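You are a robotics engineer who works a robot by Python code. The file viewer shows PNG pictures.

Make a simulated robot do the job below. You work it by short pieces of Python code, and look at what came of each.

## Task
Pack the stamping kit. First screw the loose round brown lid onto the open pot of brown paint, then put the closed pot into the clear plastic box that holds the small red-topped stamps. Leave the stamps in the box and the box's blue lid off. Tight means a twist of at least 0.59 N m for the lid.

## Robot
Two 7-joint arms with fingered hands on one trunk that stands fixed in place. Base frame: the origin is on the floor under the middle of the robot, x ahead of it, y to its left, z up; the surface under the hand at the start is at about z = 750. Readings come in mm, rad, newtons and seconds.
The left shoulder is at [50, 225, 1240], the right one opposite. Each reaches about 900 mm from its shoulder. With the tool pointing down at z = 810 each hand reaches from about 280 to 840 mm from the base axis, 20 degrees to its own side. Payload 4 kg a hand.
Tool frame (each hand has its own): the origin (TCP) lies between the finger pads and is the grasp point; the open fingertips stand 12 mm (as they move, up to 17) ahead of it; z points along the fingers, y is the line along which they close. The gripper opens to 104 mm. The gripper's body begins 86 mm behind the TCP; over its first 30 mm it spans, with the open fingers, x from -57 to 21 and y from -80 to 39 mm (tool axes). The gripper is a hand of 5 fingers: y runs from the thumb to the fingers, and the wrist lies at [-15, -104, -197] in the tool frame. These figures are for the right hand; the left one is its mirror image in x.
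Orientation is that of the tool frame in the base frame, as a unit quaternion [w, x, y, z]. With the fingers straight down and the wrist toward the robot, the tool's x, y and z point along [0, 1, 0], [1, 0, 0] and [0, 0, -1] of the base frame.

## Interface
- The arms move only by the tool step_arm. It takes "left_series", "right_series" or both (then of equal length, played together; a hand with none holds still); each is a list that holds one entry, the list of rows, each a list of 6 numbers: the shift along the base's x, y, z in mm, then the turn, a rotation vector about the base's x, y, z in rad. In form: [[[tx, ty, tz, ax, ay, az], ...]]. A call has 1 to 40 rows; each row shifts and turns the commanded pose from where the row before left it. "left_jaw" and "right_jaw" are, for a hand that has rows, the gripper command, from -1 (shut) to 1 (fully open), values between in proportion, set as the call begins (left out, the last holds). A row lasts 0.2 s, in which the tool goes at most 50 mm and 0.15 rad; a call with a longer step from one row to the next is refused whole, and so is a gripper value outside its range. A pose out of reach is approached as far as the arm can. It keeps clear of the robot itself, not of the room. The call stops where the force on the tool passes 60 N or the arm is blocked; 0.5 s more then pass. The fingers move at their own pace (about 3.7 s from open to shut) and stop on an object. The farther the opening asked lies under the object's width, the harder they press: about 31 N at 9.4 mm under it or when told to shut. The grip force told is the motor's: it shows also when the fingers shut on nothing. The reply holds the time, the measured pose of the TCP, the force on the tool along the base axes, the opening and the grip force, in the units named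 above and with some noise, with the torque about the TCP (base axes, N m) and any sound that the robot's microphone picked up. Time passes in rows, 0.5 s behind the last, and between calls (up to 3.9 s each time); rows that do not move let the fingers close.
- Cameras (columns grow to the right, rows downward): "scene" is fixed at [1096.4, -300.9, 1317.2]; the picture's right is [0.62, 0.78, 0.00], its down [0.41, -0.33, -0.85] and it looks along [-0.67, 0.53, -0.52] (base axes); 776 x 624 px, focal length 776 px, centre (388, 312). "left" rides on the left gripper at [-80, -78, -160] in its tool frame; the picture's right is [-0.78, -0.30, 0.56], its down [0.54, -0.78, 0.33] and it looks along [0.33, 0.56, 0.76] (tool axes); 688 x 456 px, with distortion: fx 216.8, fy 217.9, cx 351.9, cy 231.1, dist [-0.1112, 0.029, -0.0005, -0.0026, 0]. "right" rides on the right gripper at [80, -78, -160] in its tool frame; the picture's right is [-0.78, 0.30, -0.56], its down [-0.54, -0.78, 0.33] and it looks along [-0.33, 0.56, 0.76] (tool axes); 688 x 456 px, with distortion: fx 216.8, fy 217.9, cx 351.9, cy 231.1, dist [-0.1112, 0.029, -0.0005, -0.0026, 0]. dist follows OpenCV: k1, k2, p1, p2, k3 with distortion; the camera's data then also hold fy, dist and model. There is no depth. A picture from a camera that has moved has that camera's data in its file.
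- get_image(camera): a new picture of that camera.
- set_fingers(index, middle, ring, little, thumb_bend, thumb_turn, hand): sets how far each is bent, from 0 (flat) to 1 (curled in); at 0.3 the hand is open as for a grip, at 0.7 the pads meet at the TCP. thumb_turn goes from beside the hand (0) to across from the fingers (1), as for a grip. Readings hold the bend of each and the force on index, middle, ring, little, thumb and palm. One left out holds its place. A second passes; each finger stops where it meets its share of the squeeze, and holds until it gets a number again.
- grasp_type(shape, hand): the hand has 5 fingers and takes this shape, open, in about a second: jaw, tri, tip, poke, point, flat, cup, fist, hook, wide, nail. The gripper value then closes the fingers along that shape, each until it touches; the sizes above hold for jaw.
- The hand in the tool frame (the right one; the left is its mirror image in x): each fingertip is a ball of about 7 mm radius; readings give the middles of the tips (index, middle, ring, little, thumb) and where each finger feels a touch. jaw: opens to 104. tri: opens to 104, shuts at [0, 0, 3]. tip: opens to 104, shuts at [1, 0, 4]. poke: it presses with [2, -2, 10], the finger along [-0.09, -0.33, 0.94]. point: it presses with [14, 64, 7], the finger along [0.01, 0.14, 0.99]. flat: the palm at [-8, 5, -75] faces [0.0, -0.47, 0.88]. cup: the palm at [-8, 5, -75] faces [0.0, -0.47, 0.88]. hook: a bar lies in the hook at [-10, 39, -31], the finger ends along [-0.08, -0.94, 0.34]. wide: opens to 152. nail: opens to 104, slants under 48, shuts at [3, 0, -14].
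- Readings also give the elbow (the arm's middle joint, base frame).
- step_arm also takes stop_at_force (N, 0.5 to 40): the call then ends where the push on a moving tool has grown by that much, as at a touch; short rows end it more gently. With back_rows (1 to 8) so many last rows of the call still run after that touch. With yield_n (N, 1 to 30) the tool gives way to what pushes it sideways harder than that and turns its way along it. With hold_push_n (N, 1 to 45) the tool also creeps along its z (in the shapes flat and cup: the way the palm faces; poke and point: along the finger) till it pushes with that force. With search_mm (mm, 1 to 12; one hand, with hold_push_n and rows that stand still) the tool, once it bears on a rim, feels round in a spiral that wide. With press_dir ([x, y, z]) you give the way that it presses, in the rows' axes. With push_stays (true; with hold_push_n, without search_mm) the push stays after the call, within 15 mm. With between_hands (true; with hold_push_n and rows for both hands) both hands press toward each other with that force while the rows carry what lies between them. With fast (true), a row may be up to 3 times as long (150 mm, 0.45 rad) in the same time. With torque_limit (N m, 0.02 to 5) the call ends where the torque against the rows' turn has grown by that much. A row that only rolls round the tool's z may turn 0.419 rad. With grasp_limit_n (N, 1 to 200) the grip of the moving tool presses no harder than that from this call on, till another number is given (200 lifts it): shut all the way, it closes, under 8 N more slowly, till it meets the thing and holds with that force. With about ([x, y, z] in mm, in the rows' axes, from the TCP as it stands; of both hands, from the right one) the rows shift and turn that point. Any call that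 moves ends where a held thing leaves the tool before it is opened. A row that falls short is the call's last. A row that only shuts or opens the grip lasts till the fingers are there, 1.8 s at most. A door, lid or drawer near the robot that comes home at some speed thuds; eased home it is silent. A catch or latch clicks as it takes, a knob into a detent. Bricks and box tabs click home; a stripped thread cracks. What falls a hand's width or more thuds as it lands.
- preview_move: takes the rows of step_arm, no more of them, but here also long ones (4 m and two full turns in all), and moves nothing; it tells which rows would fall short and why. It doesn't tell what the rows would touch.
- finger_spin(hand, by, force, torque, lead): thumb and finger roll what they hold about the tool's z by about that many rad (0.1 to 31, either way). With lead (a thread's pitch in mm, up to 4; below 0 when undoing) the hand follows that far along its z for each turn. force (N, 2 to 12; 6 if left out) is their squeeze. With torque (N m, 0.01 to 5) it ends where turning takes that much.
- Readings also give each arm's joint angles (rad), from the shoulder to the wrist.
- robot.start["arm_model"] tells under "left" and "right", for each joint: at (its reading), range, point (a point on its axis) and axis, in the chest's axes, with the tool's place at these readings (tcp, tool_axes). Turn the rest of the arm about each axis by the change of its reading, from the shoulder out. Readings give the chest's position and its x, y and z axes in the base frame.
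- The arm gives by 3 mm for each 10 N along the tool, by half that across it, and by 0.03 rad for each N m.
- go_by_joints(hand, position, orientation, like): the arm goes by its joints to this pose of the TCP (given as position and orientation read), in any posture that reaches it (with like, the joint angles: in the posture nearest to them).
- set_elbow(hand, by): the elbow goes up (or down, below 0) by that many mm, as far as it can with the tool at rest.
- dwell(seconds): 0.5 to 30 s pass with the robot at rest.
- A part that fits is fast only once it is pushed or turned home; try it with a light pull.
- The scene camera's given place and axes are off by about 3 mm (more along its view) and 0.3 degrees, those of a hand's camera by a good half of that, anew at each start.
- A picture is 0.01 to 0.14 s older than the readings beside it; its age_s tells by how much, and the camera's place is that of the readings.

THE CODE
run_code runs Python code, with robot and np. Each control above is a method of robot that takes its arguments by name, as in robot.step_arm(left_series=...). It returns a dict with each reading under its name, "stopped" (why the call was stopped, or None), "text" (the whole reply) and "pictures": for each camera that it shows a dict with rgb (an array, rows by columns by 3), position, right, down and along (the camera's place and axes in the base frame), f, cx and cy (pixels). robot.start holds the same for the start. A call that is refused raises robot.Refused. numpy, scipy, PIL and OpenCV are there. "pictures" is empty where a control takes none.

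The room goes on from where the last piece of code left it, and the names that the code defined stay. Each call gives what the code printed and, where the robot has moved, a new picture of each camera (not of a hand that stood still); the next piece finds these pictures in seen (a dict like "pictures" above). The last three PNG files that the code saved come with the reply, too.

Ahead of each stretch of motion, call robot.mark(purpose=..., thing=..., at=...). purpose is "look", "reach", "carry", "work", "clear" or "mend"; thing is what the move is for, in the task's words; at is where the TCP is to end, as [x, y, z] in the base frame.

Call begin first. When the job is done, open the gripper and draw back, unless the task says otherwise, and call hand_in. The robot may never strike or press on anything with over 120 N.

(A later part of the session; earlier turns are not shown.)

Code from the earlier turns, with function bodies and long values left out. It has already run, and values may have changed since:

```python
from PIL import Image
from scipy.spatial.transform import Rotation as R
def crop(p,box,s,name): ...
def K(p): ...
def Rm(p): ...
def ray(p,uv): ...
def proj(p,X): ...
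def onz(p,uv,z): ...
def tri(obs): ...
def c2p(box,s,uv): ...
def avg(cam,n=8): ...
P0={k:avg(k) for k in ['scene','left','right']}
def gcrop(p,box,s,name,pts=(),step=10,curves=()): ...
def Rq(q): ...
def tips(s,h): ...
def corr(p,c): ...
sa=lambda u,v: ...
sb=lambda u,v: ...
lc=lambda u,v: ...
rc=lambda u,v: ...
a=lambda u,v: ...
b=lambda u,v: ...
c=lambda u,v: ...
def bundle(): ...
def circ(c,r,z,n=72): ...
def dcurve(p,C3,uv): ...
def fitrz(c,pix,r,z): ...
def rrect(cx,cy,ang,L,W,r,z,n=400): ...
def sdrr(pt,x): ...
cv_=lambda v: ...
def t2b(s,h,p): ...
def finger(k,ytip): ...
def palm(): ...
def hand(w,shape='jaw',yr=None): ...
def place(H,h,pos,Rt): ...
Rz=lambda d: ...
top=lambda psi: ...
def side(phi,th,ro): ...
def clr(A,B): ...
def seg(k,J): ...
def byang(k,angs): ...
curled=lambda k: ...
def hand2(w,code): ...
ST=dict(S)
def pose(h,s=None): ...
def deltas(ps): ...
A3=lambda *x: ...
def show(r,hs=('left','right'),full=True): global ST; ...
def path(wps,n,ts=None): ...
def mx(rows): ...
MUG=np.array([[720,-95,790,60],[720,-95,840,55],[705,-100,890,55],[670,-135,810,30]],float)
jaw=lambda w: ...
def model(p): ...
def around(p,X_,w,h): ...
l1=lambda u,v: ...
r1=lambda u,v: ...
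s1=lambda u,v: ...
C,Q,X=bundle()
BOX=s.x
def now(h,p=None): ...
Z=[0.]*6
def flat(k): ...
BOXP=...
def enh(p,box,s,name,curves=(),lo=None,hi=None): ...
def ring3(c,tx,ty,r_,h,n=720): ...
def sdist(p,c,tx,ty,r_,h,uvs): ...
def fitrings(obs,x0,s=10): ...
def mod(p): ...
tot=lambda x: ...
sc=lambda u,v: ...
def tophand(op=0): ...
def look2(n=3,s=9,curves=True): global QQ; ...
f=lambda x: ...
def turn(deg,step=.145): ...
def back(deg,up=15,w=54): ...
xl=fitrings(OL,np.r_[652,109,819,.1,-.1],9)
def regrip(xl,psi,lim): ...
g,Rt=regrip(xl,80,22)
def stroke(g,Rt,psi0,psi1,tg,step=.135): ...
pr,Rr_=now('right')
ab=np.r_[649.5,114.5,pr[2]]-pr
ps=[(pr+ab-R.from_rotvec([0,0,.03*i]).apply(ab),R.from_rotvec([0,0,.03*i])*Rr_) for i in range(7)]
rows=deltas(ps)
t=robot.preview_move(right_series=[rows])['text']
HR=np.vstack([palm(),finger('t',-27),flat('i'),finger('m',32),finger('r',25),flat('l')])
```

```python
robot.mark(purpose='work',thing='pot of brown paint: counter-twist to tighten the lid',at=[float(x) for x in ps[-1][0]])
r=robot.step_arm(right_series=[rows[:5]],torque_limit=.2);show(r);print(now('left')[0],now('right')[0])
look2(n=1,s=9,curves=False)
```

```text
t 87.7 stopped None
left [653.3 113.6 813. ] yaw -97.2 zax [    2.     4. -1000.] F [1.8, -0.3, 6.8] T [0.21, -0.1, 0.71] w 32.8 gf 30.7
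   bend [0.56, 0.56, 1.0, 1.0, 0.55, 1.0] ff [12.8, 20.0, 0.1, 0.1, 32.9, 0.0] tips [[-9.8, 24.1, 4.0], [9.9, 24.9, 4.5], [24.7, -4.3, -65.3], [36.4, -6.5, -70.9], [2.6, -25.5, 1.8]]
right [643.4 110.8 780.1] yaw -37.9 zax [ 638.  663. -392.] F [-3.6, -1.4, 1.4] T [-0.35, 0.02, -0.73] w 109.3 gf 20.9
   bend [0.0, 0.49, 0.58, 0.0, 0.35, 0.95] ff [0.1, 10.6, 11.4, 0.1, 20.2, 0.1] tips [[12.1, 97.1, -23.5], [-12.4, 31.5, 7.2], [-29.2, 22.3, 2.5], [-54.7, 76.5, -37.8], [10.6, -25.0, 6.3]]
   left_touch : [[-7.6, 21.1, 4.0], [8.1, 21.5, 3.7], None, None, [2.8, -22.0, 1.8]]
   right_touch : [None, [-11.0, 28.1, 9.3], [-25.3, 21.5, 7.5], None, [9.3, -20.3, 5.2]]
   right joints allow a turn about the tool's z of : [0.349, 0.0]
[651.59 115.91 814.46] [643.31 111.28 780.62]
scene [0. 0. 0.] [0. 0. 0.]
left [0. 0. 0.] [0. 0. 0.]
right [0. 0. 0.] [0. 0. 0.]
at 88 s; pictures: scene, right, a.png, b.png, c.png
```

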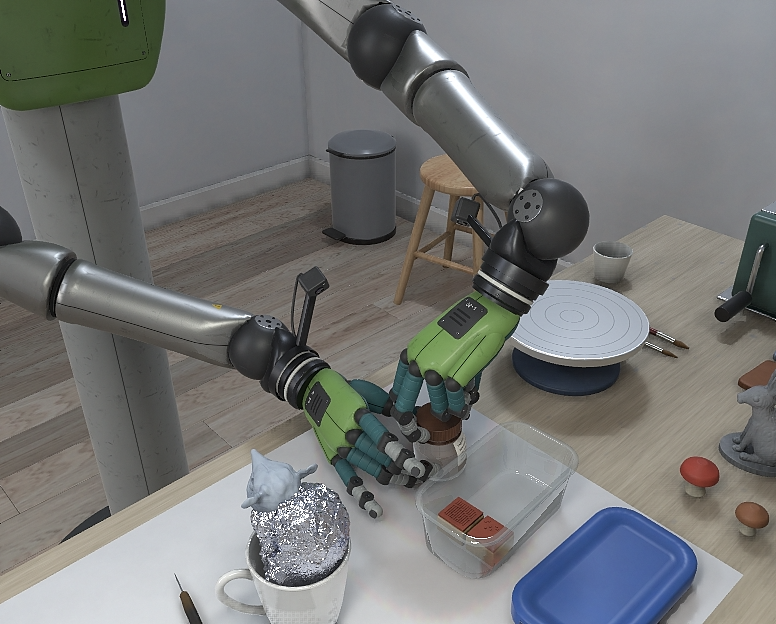

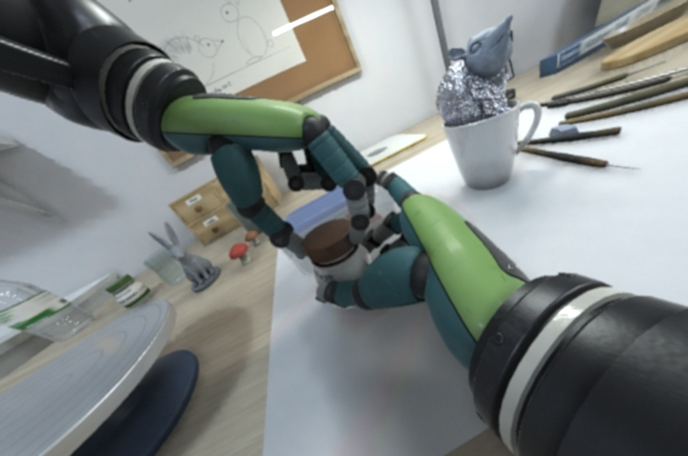

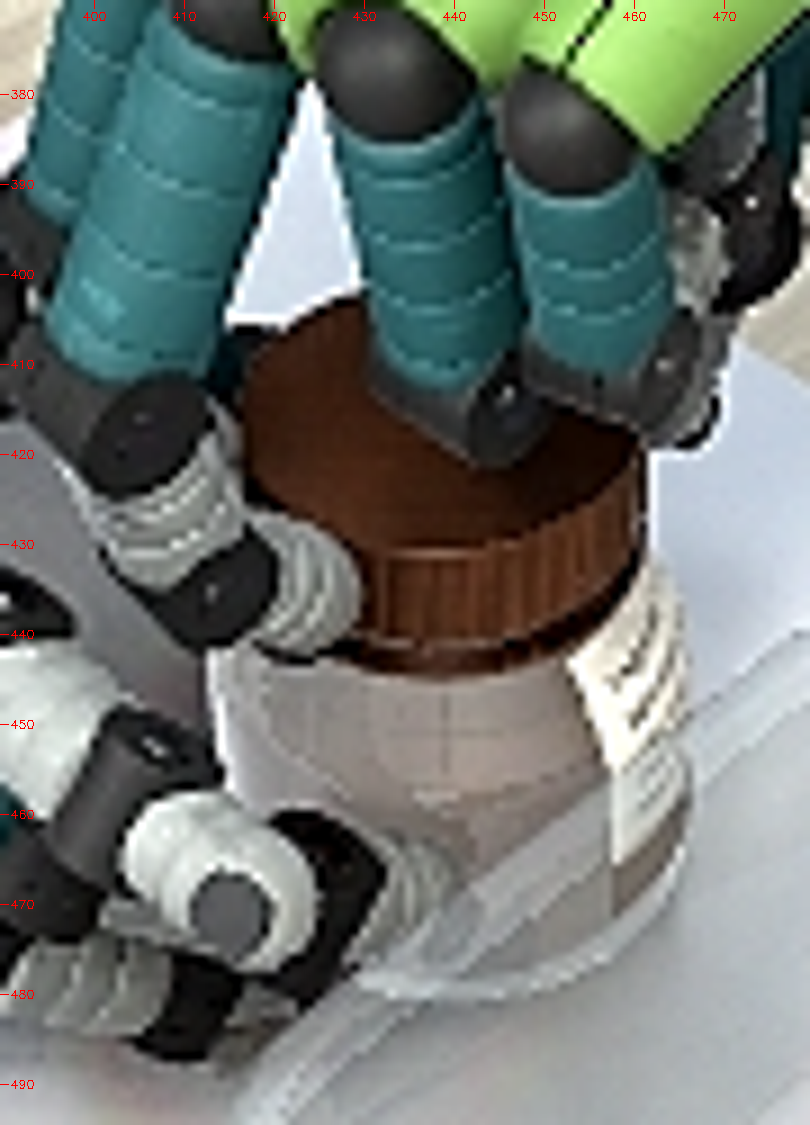

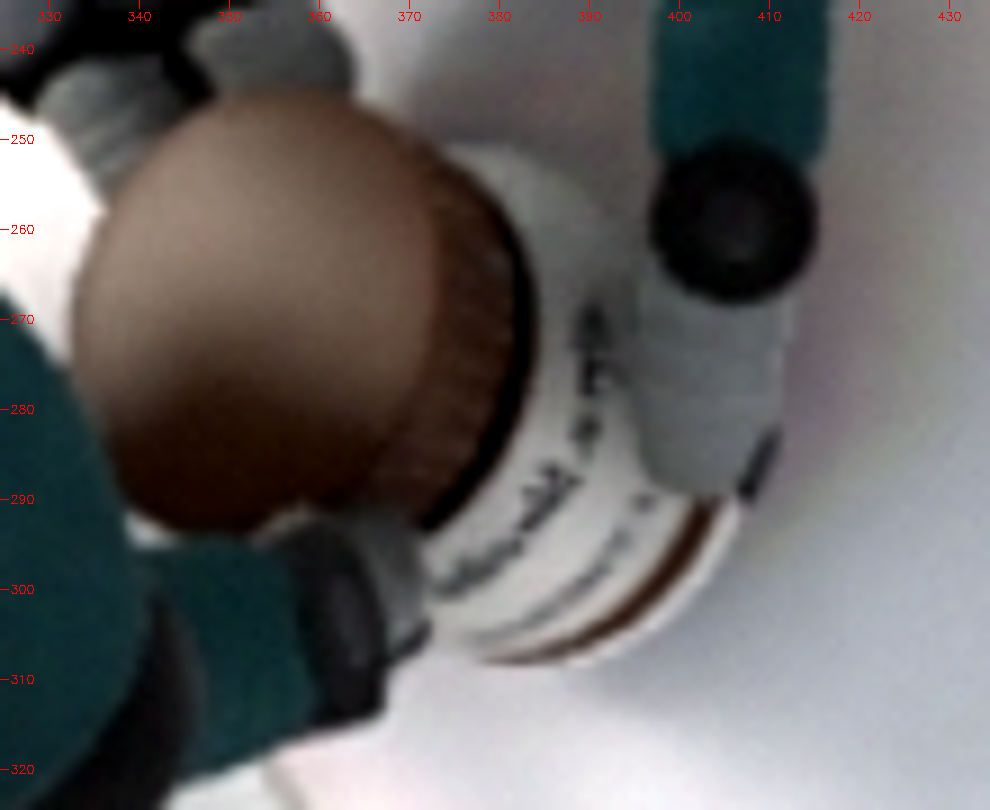

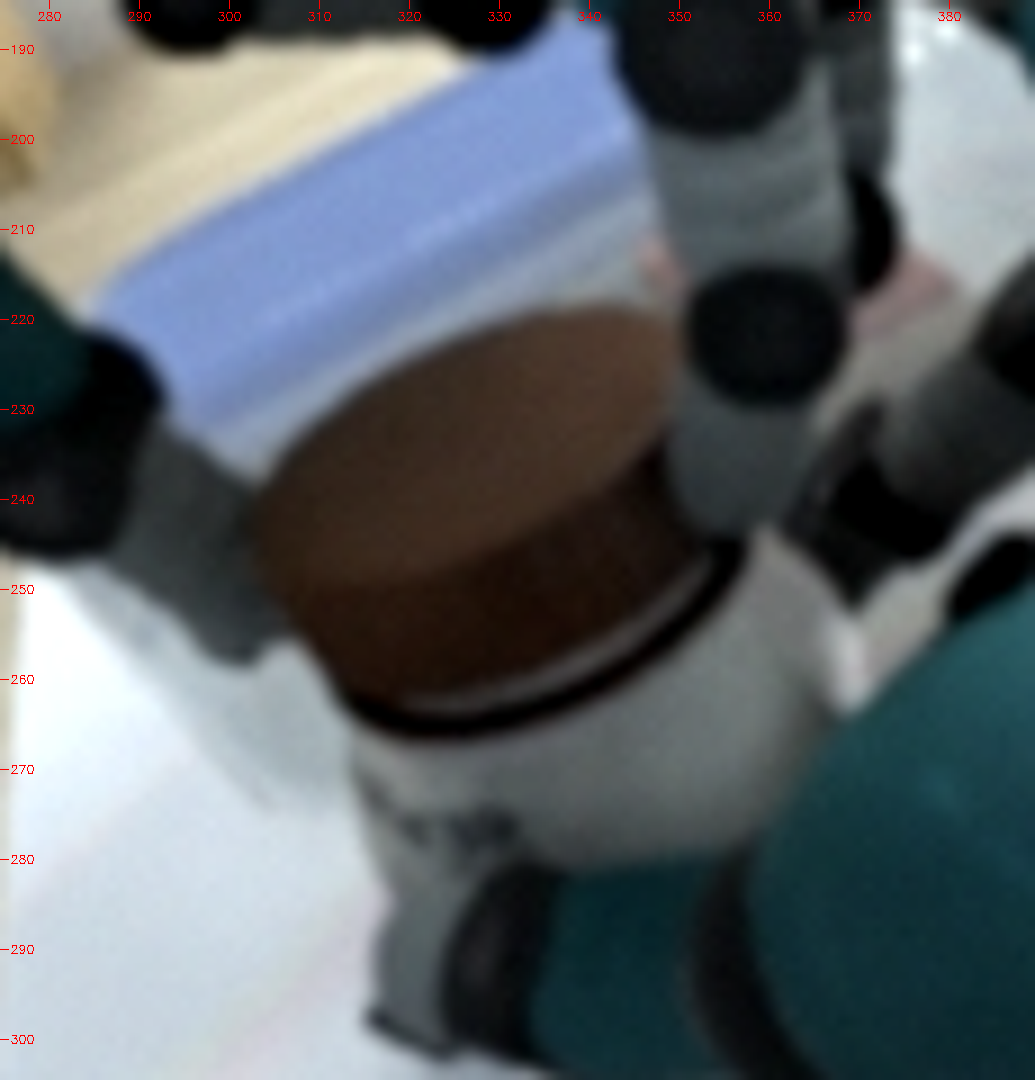

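```python
pr,Rr_=now('right')
robot.mark(purpose='clear',thing='pot of brown paint: holding hand lets go',at=[float(x) for x in pr])
r=robot.set_fingers(middle=.42,ring=.42,thumb_bend=.38,hand='right');show(r)
L0=now('left');R0=now('right');U=Rz(46).apply([1,0,0]);DST=A3(741.8,129.5)
PR=path([R0,(R0[0]-60*U+[0,0,12],R0[1]),(R0[0]-160*U+[0,0,90],R0[1])],10);PR+=[PR[-1]]*3
PL=path([L0,(L0[0]+[0,0,50],top(-88)),(L0[0]+[16,3,79],top(-74)),(np.r_[DST,890],top(-42))],12);PL=[PL[0]]+PL
HR=np.vstack([palm(),finger('t',-49),flat('i'),finger('m',44),finger('r',44),flat('l')])
def potpts(l): return np.vstack([np.c_[circ(l[0],27.5,l[0][2]-d,24),np.zeros(24)] for d in (64,50,35)])
print([(round(clr(place(tophand(),'left',*l),place(HR,'right',*q))[0]),round(clr(potpts(l),place(HR,'right',*q))[0]),round(clr(potpts(l),BOXP)[0]),round(clr(MUG,place(HR,'right',*q))[0])) for l,q in zip(PL,PR)])
print(mx(deltas(PL)),mx(deltas(PR)),robot.preview_move(left_series=[deltas(PL+[(np.r_[DST,814],top(-42))])],right_series=[deltas(PR+[PR[-1]])])['text'])
```

```text
t 93.3 stopped None
left [649.8 113.4 813.5] yaw -98.7 zax [    0.    -0. -1000.] F [1.4, 0.5, 4.3] T [0.02, 0.0, 0.02] w 31.9 gf 31.0
   bend [0.58, 0.57, 1.0, 1.0, 0.58, 1.0] ff [17.5, 16.1, 0.1, 0.1, 30.4, 0.0] tips [[-9.9, 22.0, 2.8], [8.5, 24.2, 3.2], [24.7, -4.3, -65.3], [36.4, -6.5, -70.9], [3.1, -27.8, 3.4]]
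right [643.4 112.8 780.2] yaw -36.6 zax [ 622.  683. -382.] F [-0.5, -0.2, -0.5] T [0.05, 0.02, -0.01] w 134.2 gf 0.0
   bend [0.0, 0.42, 0.42, 0.0, 0.33, 0.96] ff [0.1, 0.0, 0.0, 0.1, 0.0, 0.1] tips [[12.1, 97.1, -23.5], [-11.4, 43.8, 5.1], [-26.6, 43.8, 0.1], [-54.7, 76.5, -37.8], [4.9, -50.9, 3.2]]
   left_mean force : [1.63, -0.42, 4.47]
   left_touch : [[-7.5, 19.8, 3.0], [5.8, 19.5, 2.2], None, None, [2.3, -23.1, 2.0]]
   right_mean force : [-1.0, -0.3, 0.17]
[(4, 10, 27, 56), (7, 10, 27, 53), (21, 15, 26, 47), (43, 29, 20, 43), (67, 46, 20, 43), (88, 67, 18, 46), (108, 90, 19, 42), (123, 114, 19, 41), (142, 139, 19, 46), (163, 159, 19, 52), (181, 174, 19, 54), (199, 187, 18, 54), (207, 197, 20, 54), (206, 201, 22, 54)]
(np.float64(22.7), np.float64(0.103)) (np.float64(25.7), np.float64(0.0)) every row is in reach
left fingertips at the last pose, as now bent (base frame): [[752.0, 104.0, 810.0], [764.0, 118.0, 810.0], [756.0, 148.0, 878.0], [762.0, 159.0, 884.0], [721.0, 146.0, 810.0]]
right fingertips at the last pose, as now bent (base frame): [[593.0, -68.0, 912.0], [568.0, -29.0, 868.0], [565.0, -39.0, 856.0], [565.0, -95.0, 853.0], [496.0, 32.0, 861.0]]
at 94 s; pictures: scene, right
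```

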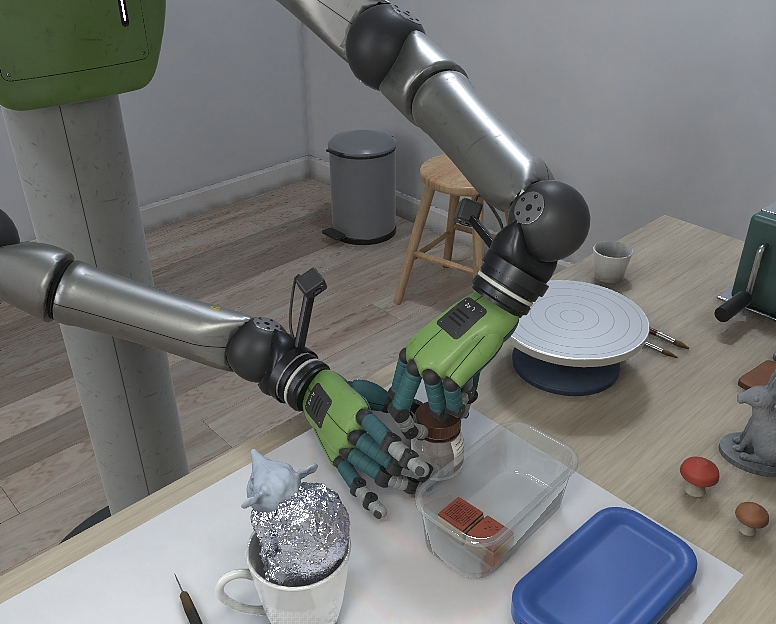

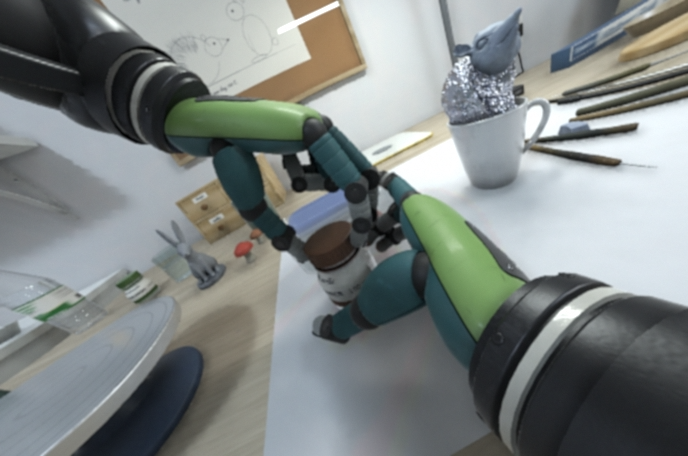

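```python
robot.mark(purpose='carry',thing='closed pot into the clear box',at=[float(DST[0]),float(DST[1]),816.])
r=robot.step_arm(left_series=[deltas(PL)],right_series=[deltas(PR)]);show(r);pl,Rl=now('left');print(pl)
QQ={k:corr(avg(k,2),C[k]) for k in ['scene','left','right']}
BX={'scene':around(QQ['scene'],np.r_[DST,850],120,130),'left':(315,225,435,335),'right':around(QQ['right'],np.r_[DST,850],100,100)}
for k,f in zip(QQ,'abc'): enh(QQ[k],BX[k],9,f+'.png',curves=[proj(QQ[k],circ(DST,r_,pl[2]+h,48)) for r_,h in [(22.4,4),(27,-61)]])
```

```text
t 96.6 stopped None
left [742.3 127.7 888.2] yaw -42.1 zax [   -6.    -1. -1000.] F [-0.7, 0.6, -1.2] T [0.01, 0.01, 0.01] w 31.7 gf 30.8
   bend [0.57, 0.58, 1.0, 1.0, 0.55, 1.0] ff [17.3, 17.5, 0.0, 0.1, 29.8, 0.1] tips [[-9.3, 23.7, 4.1], [8.4, 22.9, 2.5], [24.7, -4.3, -65.3], [36.4, -6.5, -70.9], [-0.8, -27.9, 3.0]]
right [532.3  -2.5 869. ] yaw -36.5 zax [ 621.  683. -384.] F [0.6, 0.4, 0.3] T [-0.03, 0.0, -0.03] w 134.1 gf 0.1
   bend [0.0, 0.42, 0.42, 0.0, 0.33, 0.96] ff [0.1, 0.0, 0.0, 0.0, 0.1, 0.0] tips [[12.1, 97.1, -23.5], [-11.1, 42.2, 4.1], [-26.6, 43.8, 0.1], [-54.7, 76.5, -37.8], [4.8, -50.3, 2.8]]
   left_touch : [[-6.4, 20.1, 3.8], [6.1, 19.8, 2.9], None, None, [-1.0, -23.9, 3.0]]
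   left joints allow a turn about the tool's z of : [0.349, -1.745]
   right joints allow a turn about the tool's z of : [2.269, -3.84]
[741.34 127.98 888.43]
scene [0. 0. 0.] [0. 0. 0.]
left [0.   0.   0.05] [0.   0.05 0.05]
right [0. 0. 0.] [0. 0. 0.]
at 97 s; pictures: scene, right, left, a.png, b.png, c.png
```

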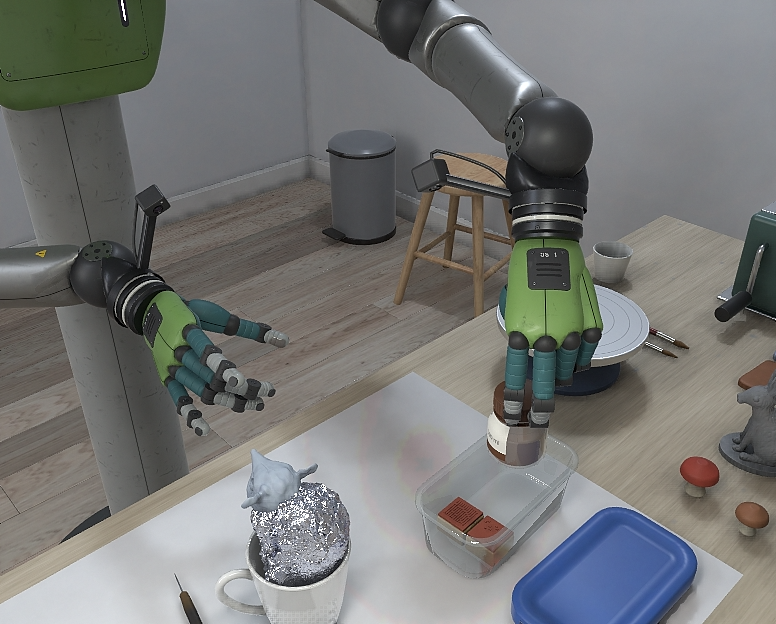

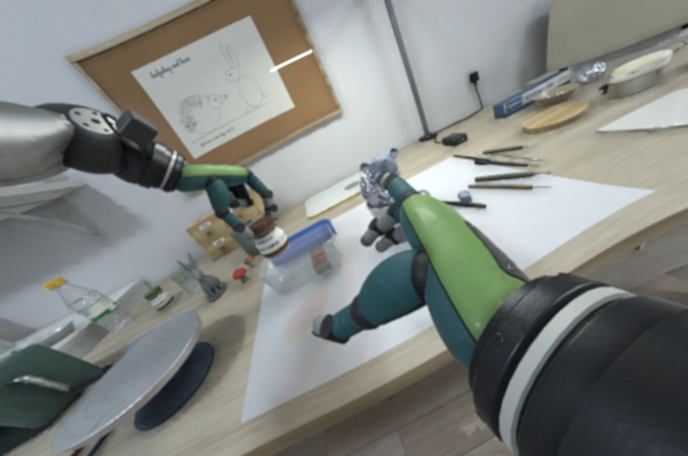

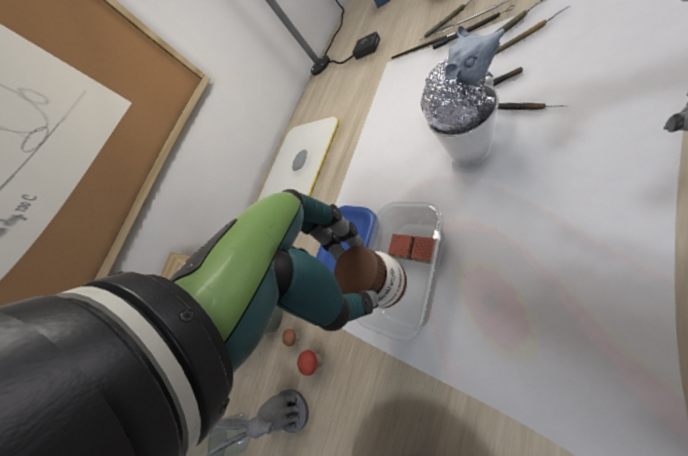

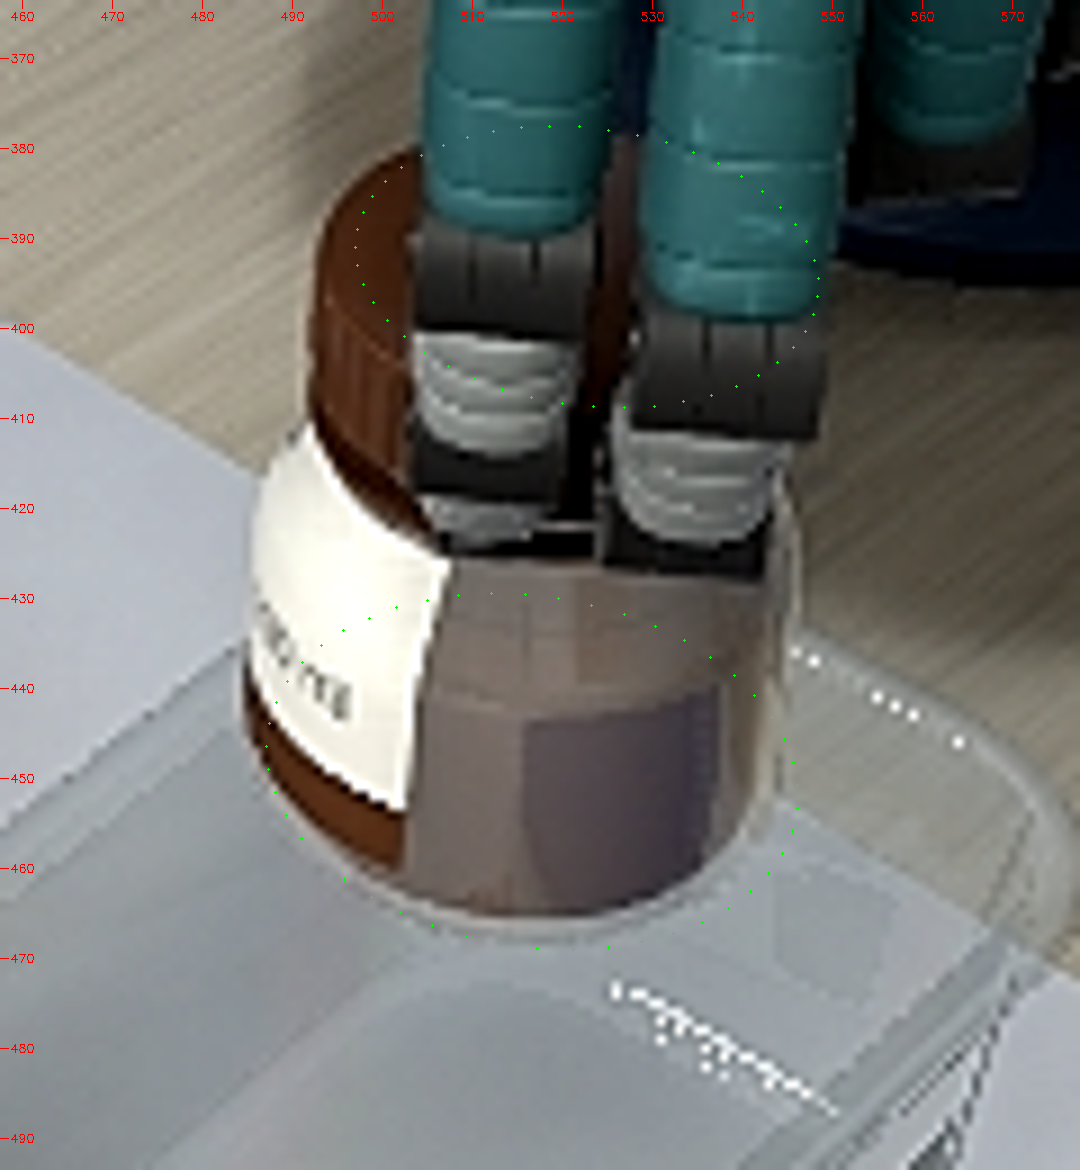

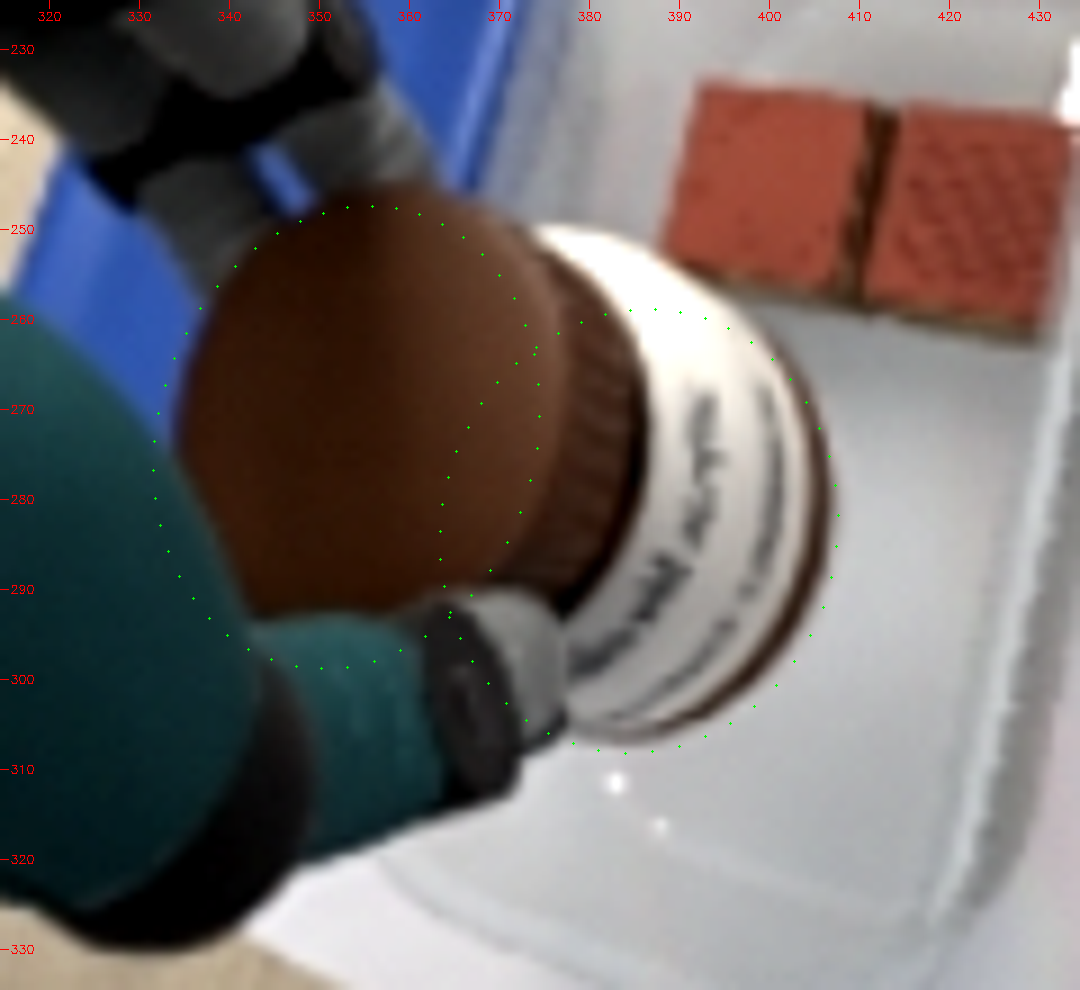

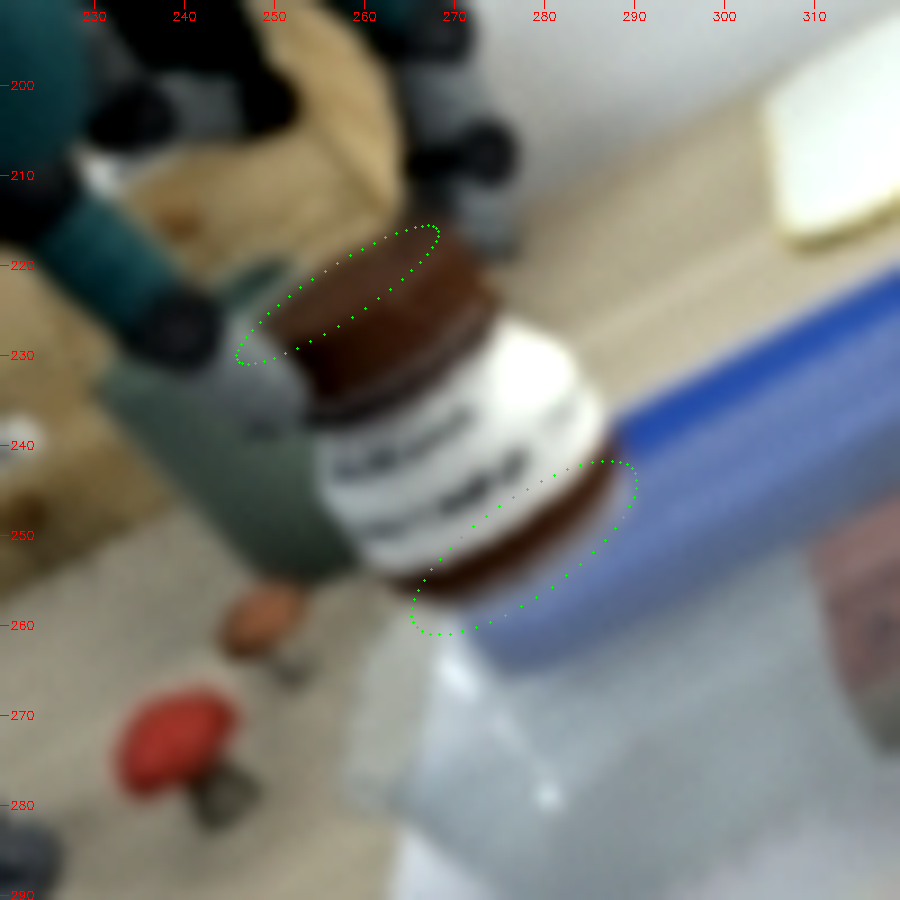

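```python
pl,Rl=now('left')
rows=deltas(path([(pl,Rl),(pl+[1.2,2.,-20],Rl),(pl+[1.2,2.,-65],Rl)],6))
r=robot.step_arm(left_series=[rows]);show(r,['left'],False)
if r['stopped'] is None and np.linalg.norm(np.array(r['left_contact_force'])-[0,0,-1.3])<3:
    r=robot.step_arm(left_series=[[[0,0,-2,0,0,0]]*8],stop_at_force=2.5);show(r,['left']);print(now('left')[0])
QQ={k:corr(avg(k,1),C[k]) for k in ['scene','left','right']}
gcrop(QQ['scene'],(400,390,610,590),5,'a.png');gcrop(QQ['left'],(290,160,490,380),5,'b.png');gcrop(QQ['right'],(240,200,360,310),8,'c.png')
```

```text
t 102.9 stopped None
left [742.7 129.6 823.8] yaw -42.1 zax [   -4.     0. -1000.] F [-0.8, -0.4, -1.1] T [0.0, -0.01, -0.01] w 29.8 gf 30.6
   left_touch : [[-7.0, 19.7, 3.8], [9.2, 18.7, 3.2], None, None, [-1.4, -23.5, 2.9]]
   left joints allow a turn about the tool's z of : [0.175, -1.571]
t 104.4 stopped stopped in row 5 (left hand): the force on the tool changed by as much as was asked; the commanded pose now lies on the row's line, as far along as the tool got
left [743.2 129.7 818.9] yaw -42.2 zax [   -4.     0. -1000.] F [0.0, 0.0, 0.4] T [0.01, 0.03, 0.0] w 29.7 gf 30.9
   bend [0.57, 0.59, 1.0, 1.0, 0.55, 1.0] ff [15.6, 15.1, 0.0, 0.0, 31.3, 0.1] tips [[-8.8, 23.0, 3.9], [10.3, 21.6, 3.6], [24.7, -4.3, -65.3], [36.4, -6.5, -70.9], [-0.8, -27.9, 3.0]]
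   left_touch : [[-6.8, 19.3, 3.2], [9.1, 18.8, 3.1], None, None, [-1.1, -24.0, 2.9]]
   left joints allow a turn about the tool's z of : [0.0, -1.571]
   stopped in row 5 (left hand) : the force on the tool changed by as much as was asked; the commanded pose now lies on the row's line, as far along as the tool got
[742.05 130.91 818.43]
scene [0. 0. 0.] [0. 0. 0.]
left [0. 0. 0.] [0. 0. 0.]
right [0. 0. 0.] [0. 0. 0.]
at 104 s; pictures: scene, left, a.png, b.png, c.png
```

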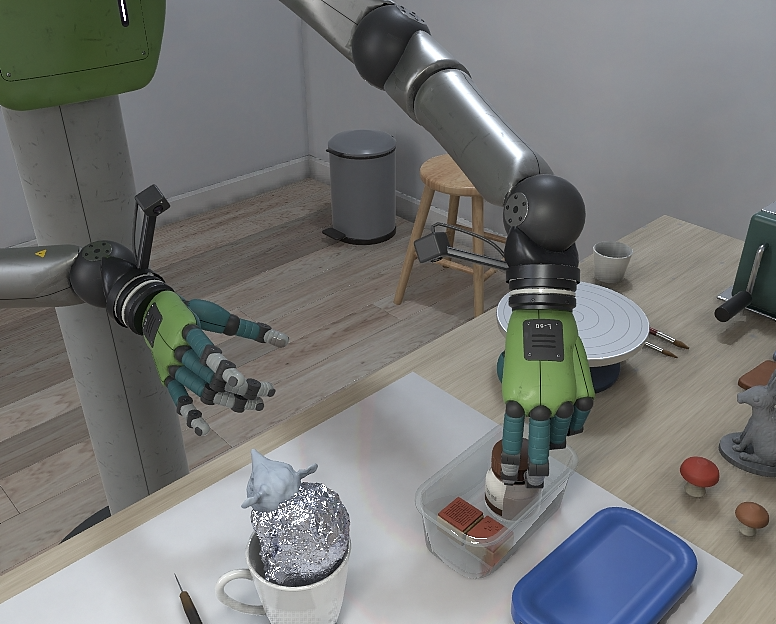

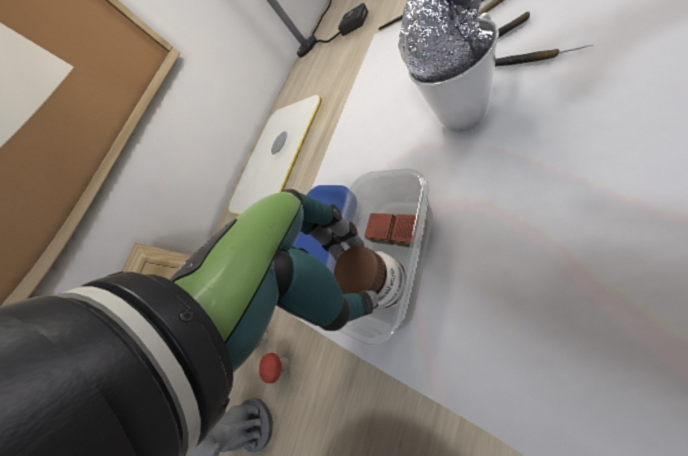

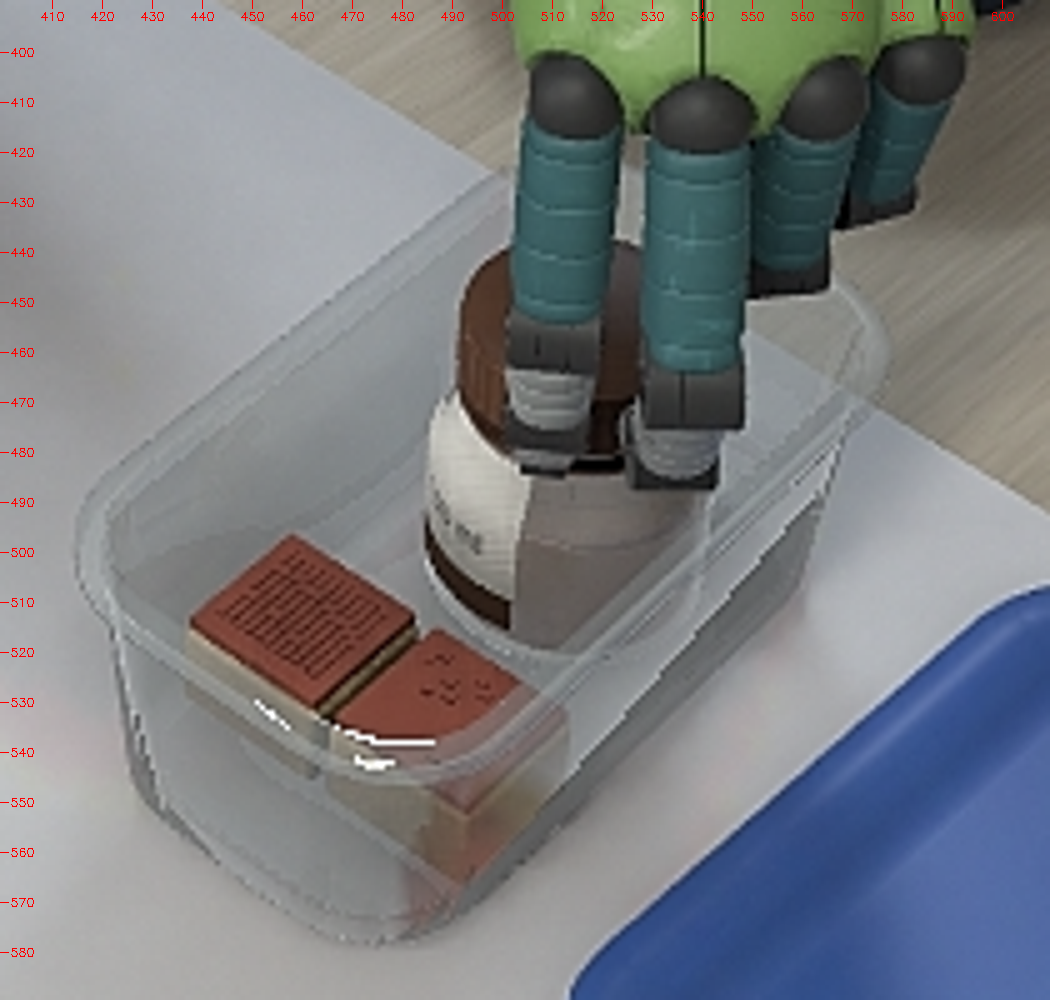

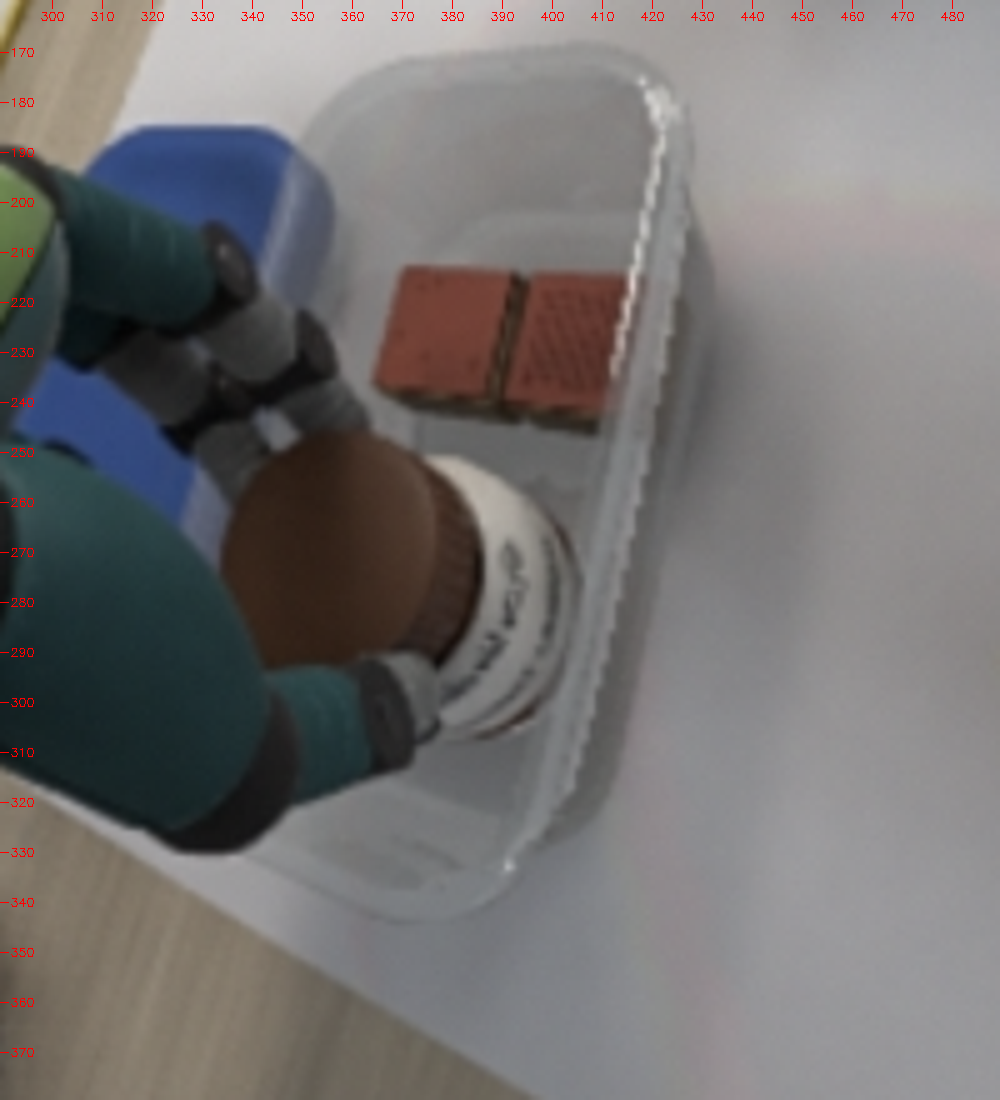

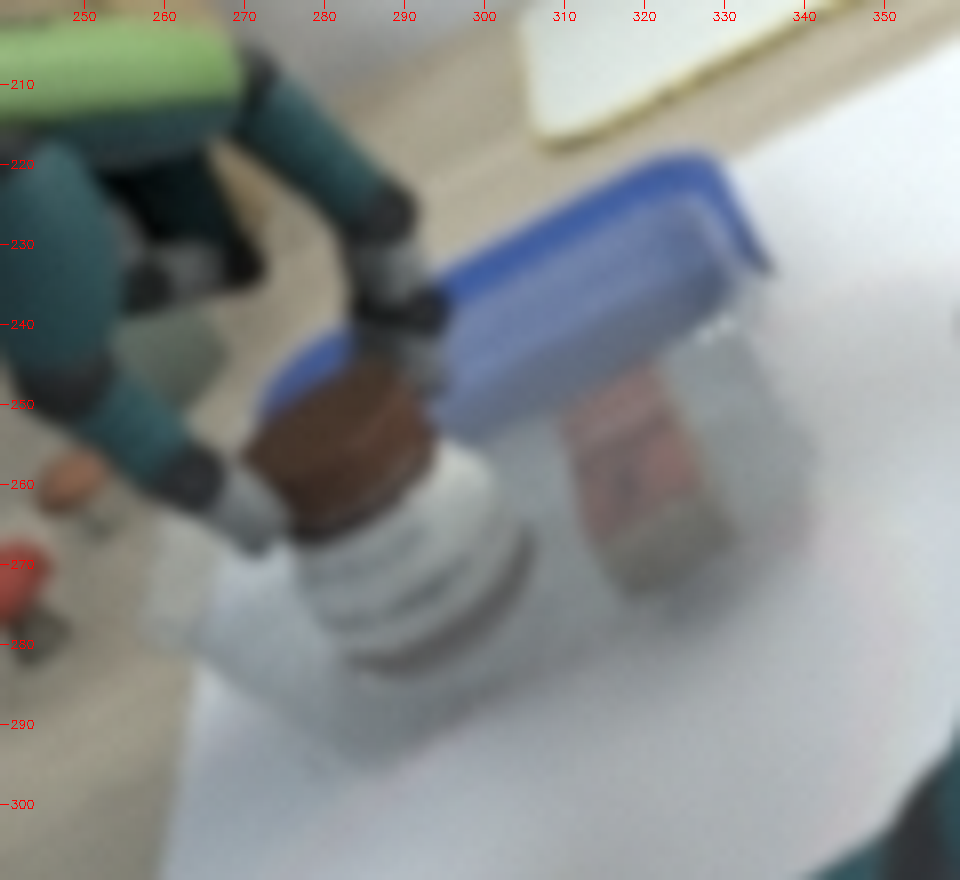

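```python
pl,Rl=now('left');END=A3(660,190,960)
robot.mark(purpose='clear',thing='closed pot in the box',at=[float(x) for x in END])
r=robot.step_arm(left_series=[[Z]],left_jaw=jaw(55));show(r,['left'])
rows=deltas(path([(pl,Rl),(pl+[0,0,30],Rl),(pl+[-15,10,80],Rl),(END,top(-35))],9))
t=robot.preview_move(left_series=[rows])['text'];print(t)
if ST['left_width']>50 and max(ST['left_finger forces'])<1 and t.startswith('every'):
    r=robot.step_arm(left_series=[rows]);show(r,full=False)
QQ={k:corr(avg(k,3),C[k]) for k in ['scene','left','right']}
gcrop(QQ['scene'],(400,390,610,590),5,'a.png',curves=[proj(QQ['scene'],rrect(*BOX))]);gcrop(QQ['right'],(240,200,360,310),8,'c.png')
d=np.abs(QQ['scene']['rgb'].astype(int)-P0['scene']['rgb'].astype(int)).max(2);Image.fromarray(np.clip(d*4,0,255).astype(np.uint8)).save('b.png')
```

```text
t 105.9 stopped None
left [743.2 129.7 818.7] yaw -42.2 zax [   -4.     0. -1000.] F [0.0, 0.5, 0.6] T [-0.02, 0.03, 0.01] w 55.3 gf 0.0
   bend [0.49, 0.49, 0.97, 0.97, 0.49, 1.0] ff [0.0, 0.0, 0.0, 0.0, 0.0, 0.1] tips [[-8.6, 34.3, 4.4], [9.0, 34.4, 4.8], [24.6, -6.2, -58.7], [37.4, -8.3, -62.6], [-0.2, -36.3, 2.8]]
   left_mean force : [0.06, 0.03, 0.26]
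   right_mean force : [0.19, -0.31, 0.07]
   left joints allow a turn about the tool's z of : [0.0, -1.571]
every row is in reach
left fingertips at the last pose, as now bent (base frame): [[685.0, 161.0, 956.0], [694.0, 176.0, 956.0], [670.0, 212.0, 1018.0], [675.0, 223.0, 1023.0], [631.0, 209.0, 957.0]]
t 108.1 stopped None
left [662.1 187.7 959.1] yaw -34.7 zax [    5.     3. -1000.] F [-0.7, -0.1, -0.1] T [0.01, 0.03, 0.01] w 55.3 gf 0.0
right [532.2  -2.5 869.1] yaw -36.6 zax [ 622.  683. -382.] F [-0.1, -0.1, 0.4] T [-0.01, 0.0, 0.01] w 134.1 gf 0.0
   left joints allow a turn about the tool's z of : [1.396, -2.793]
scene [0. 0. 0.] [0. 0. 0.]
left [0. 0. 0.] [0. 0. 0.]
right [0. 0. 0.] [0. 0. 0.]
at 108 s; pictures: scene, left, a.png, c.png, b.png
```

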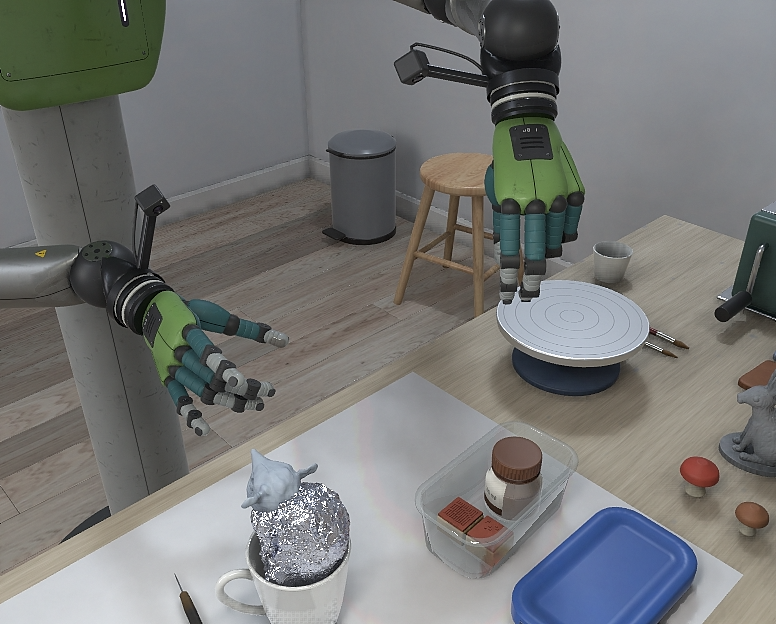

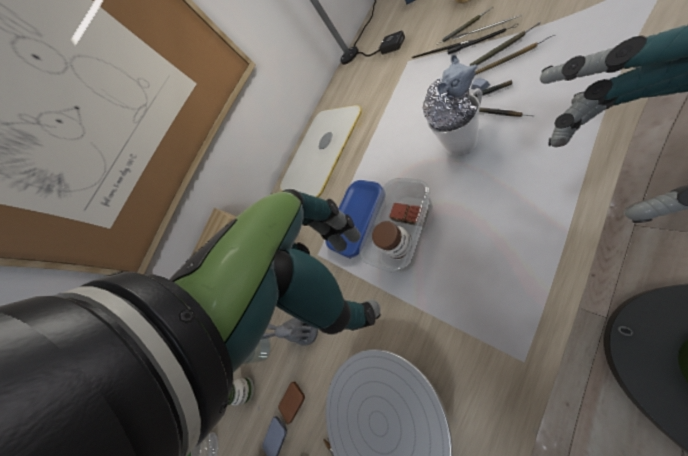

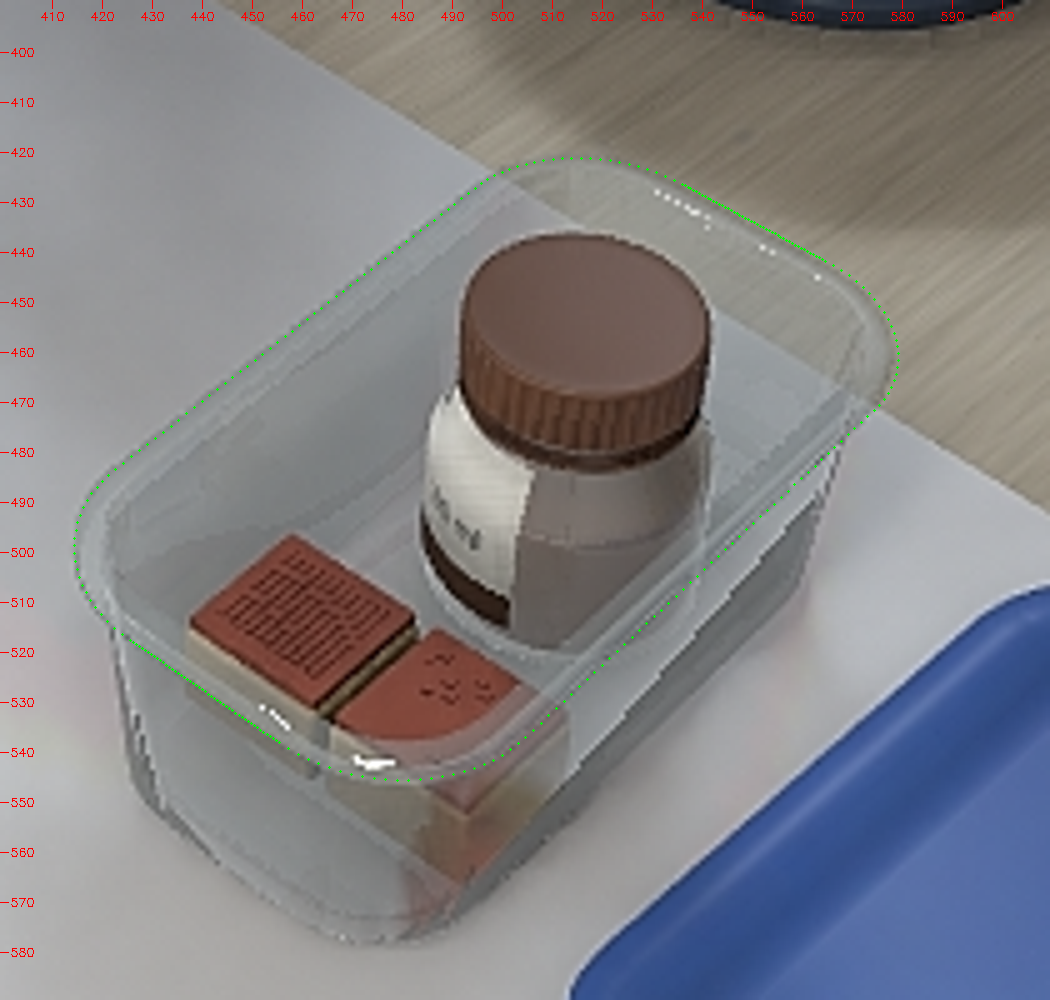

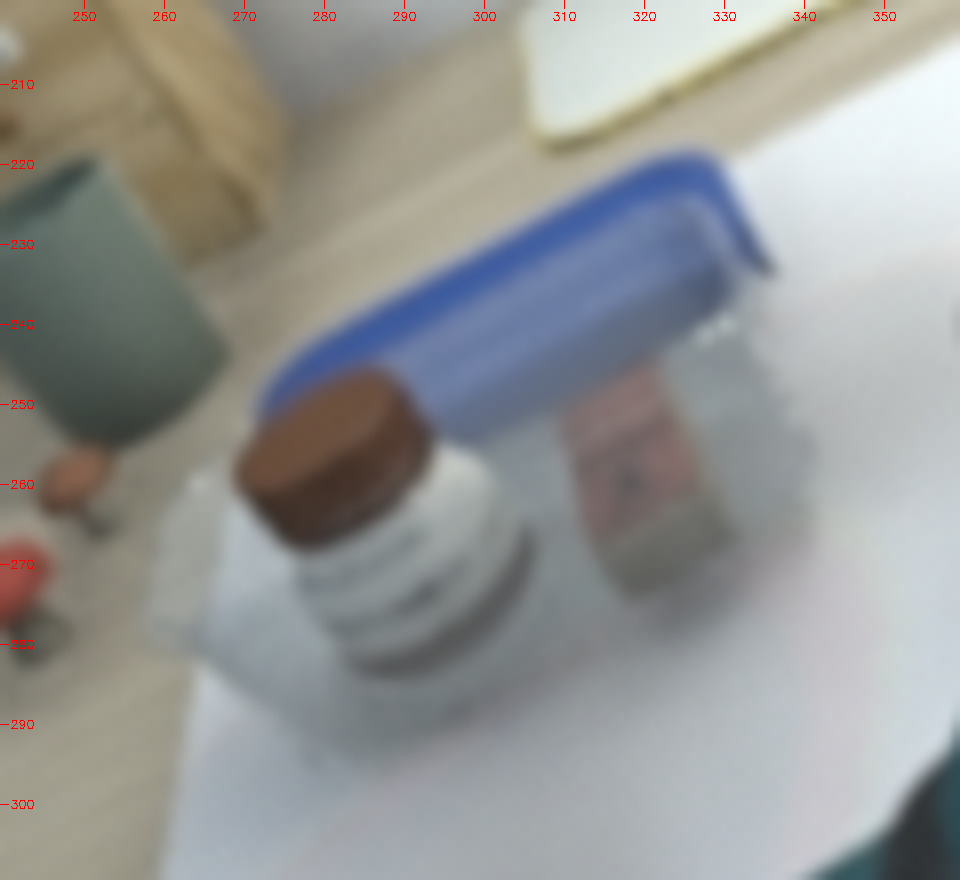

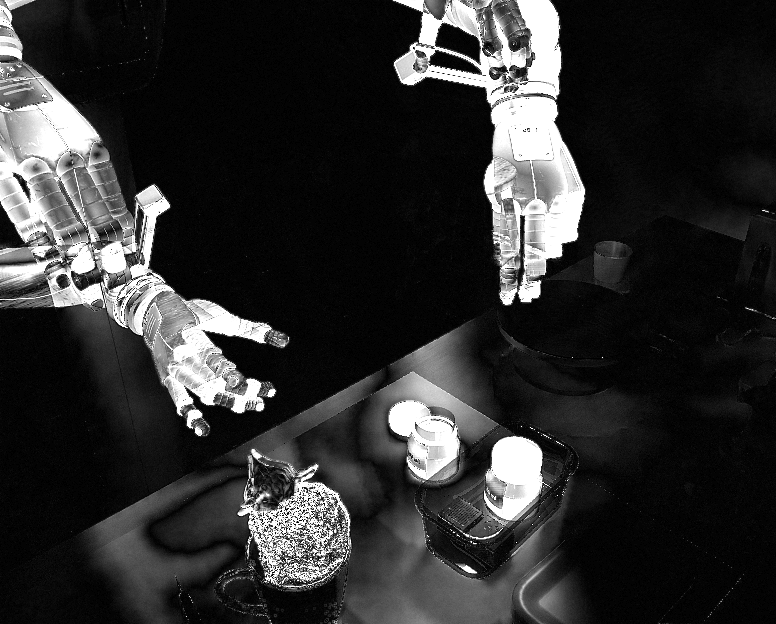

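Request:
hand_in()

```text
Handed in.
```

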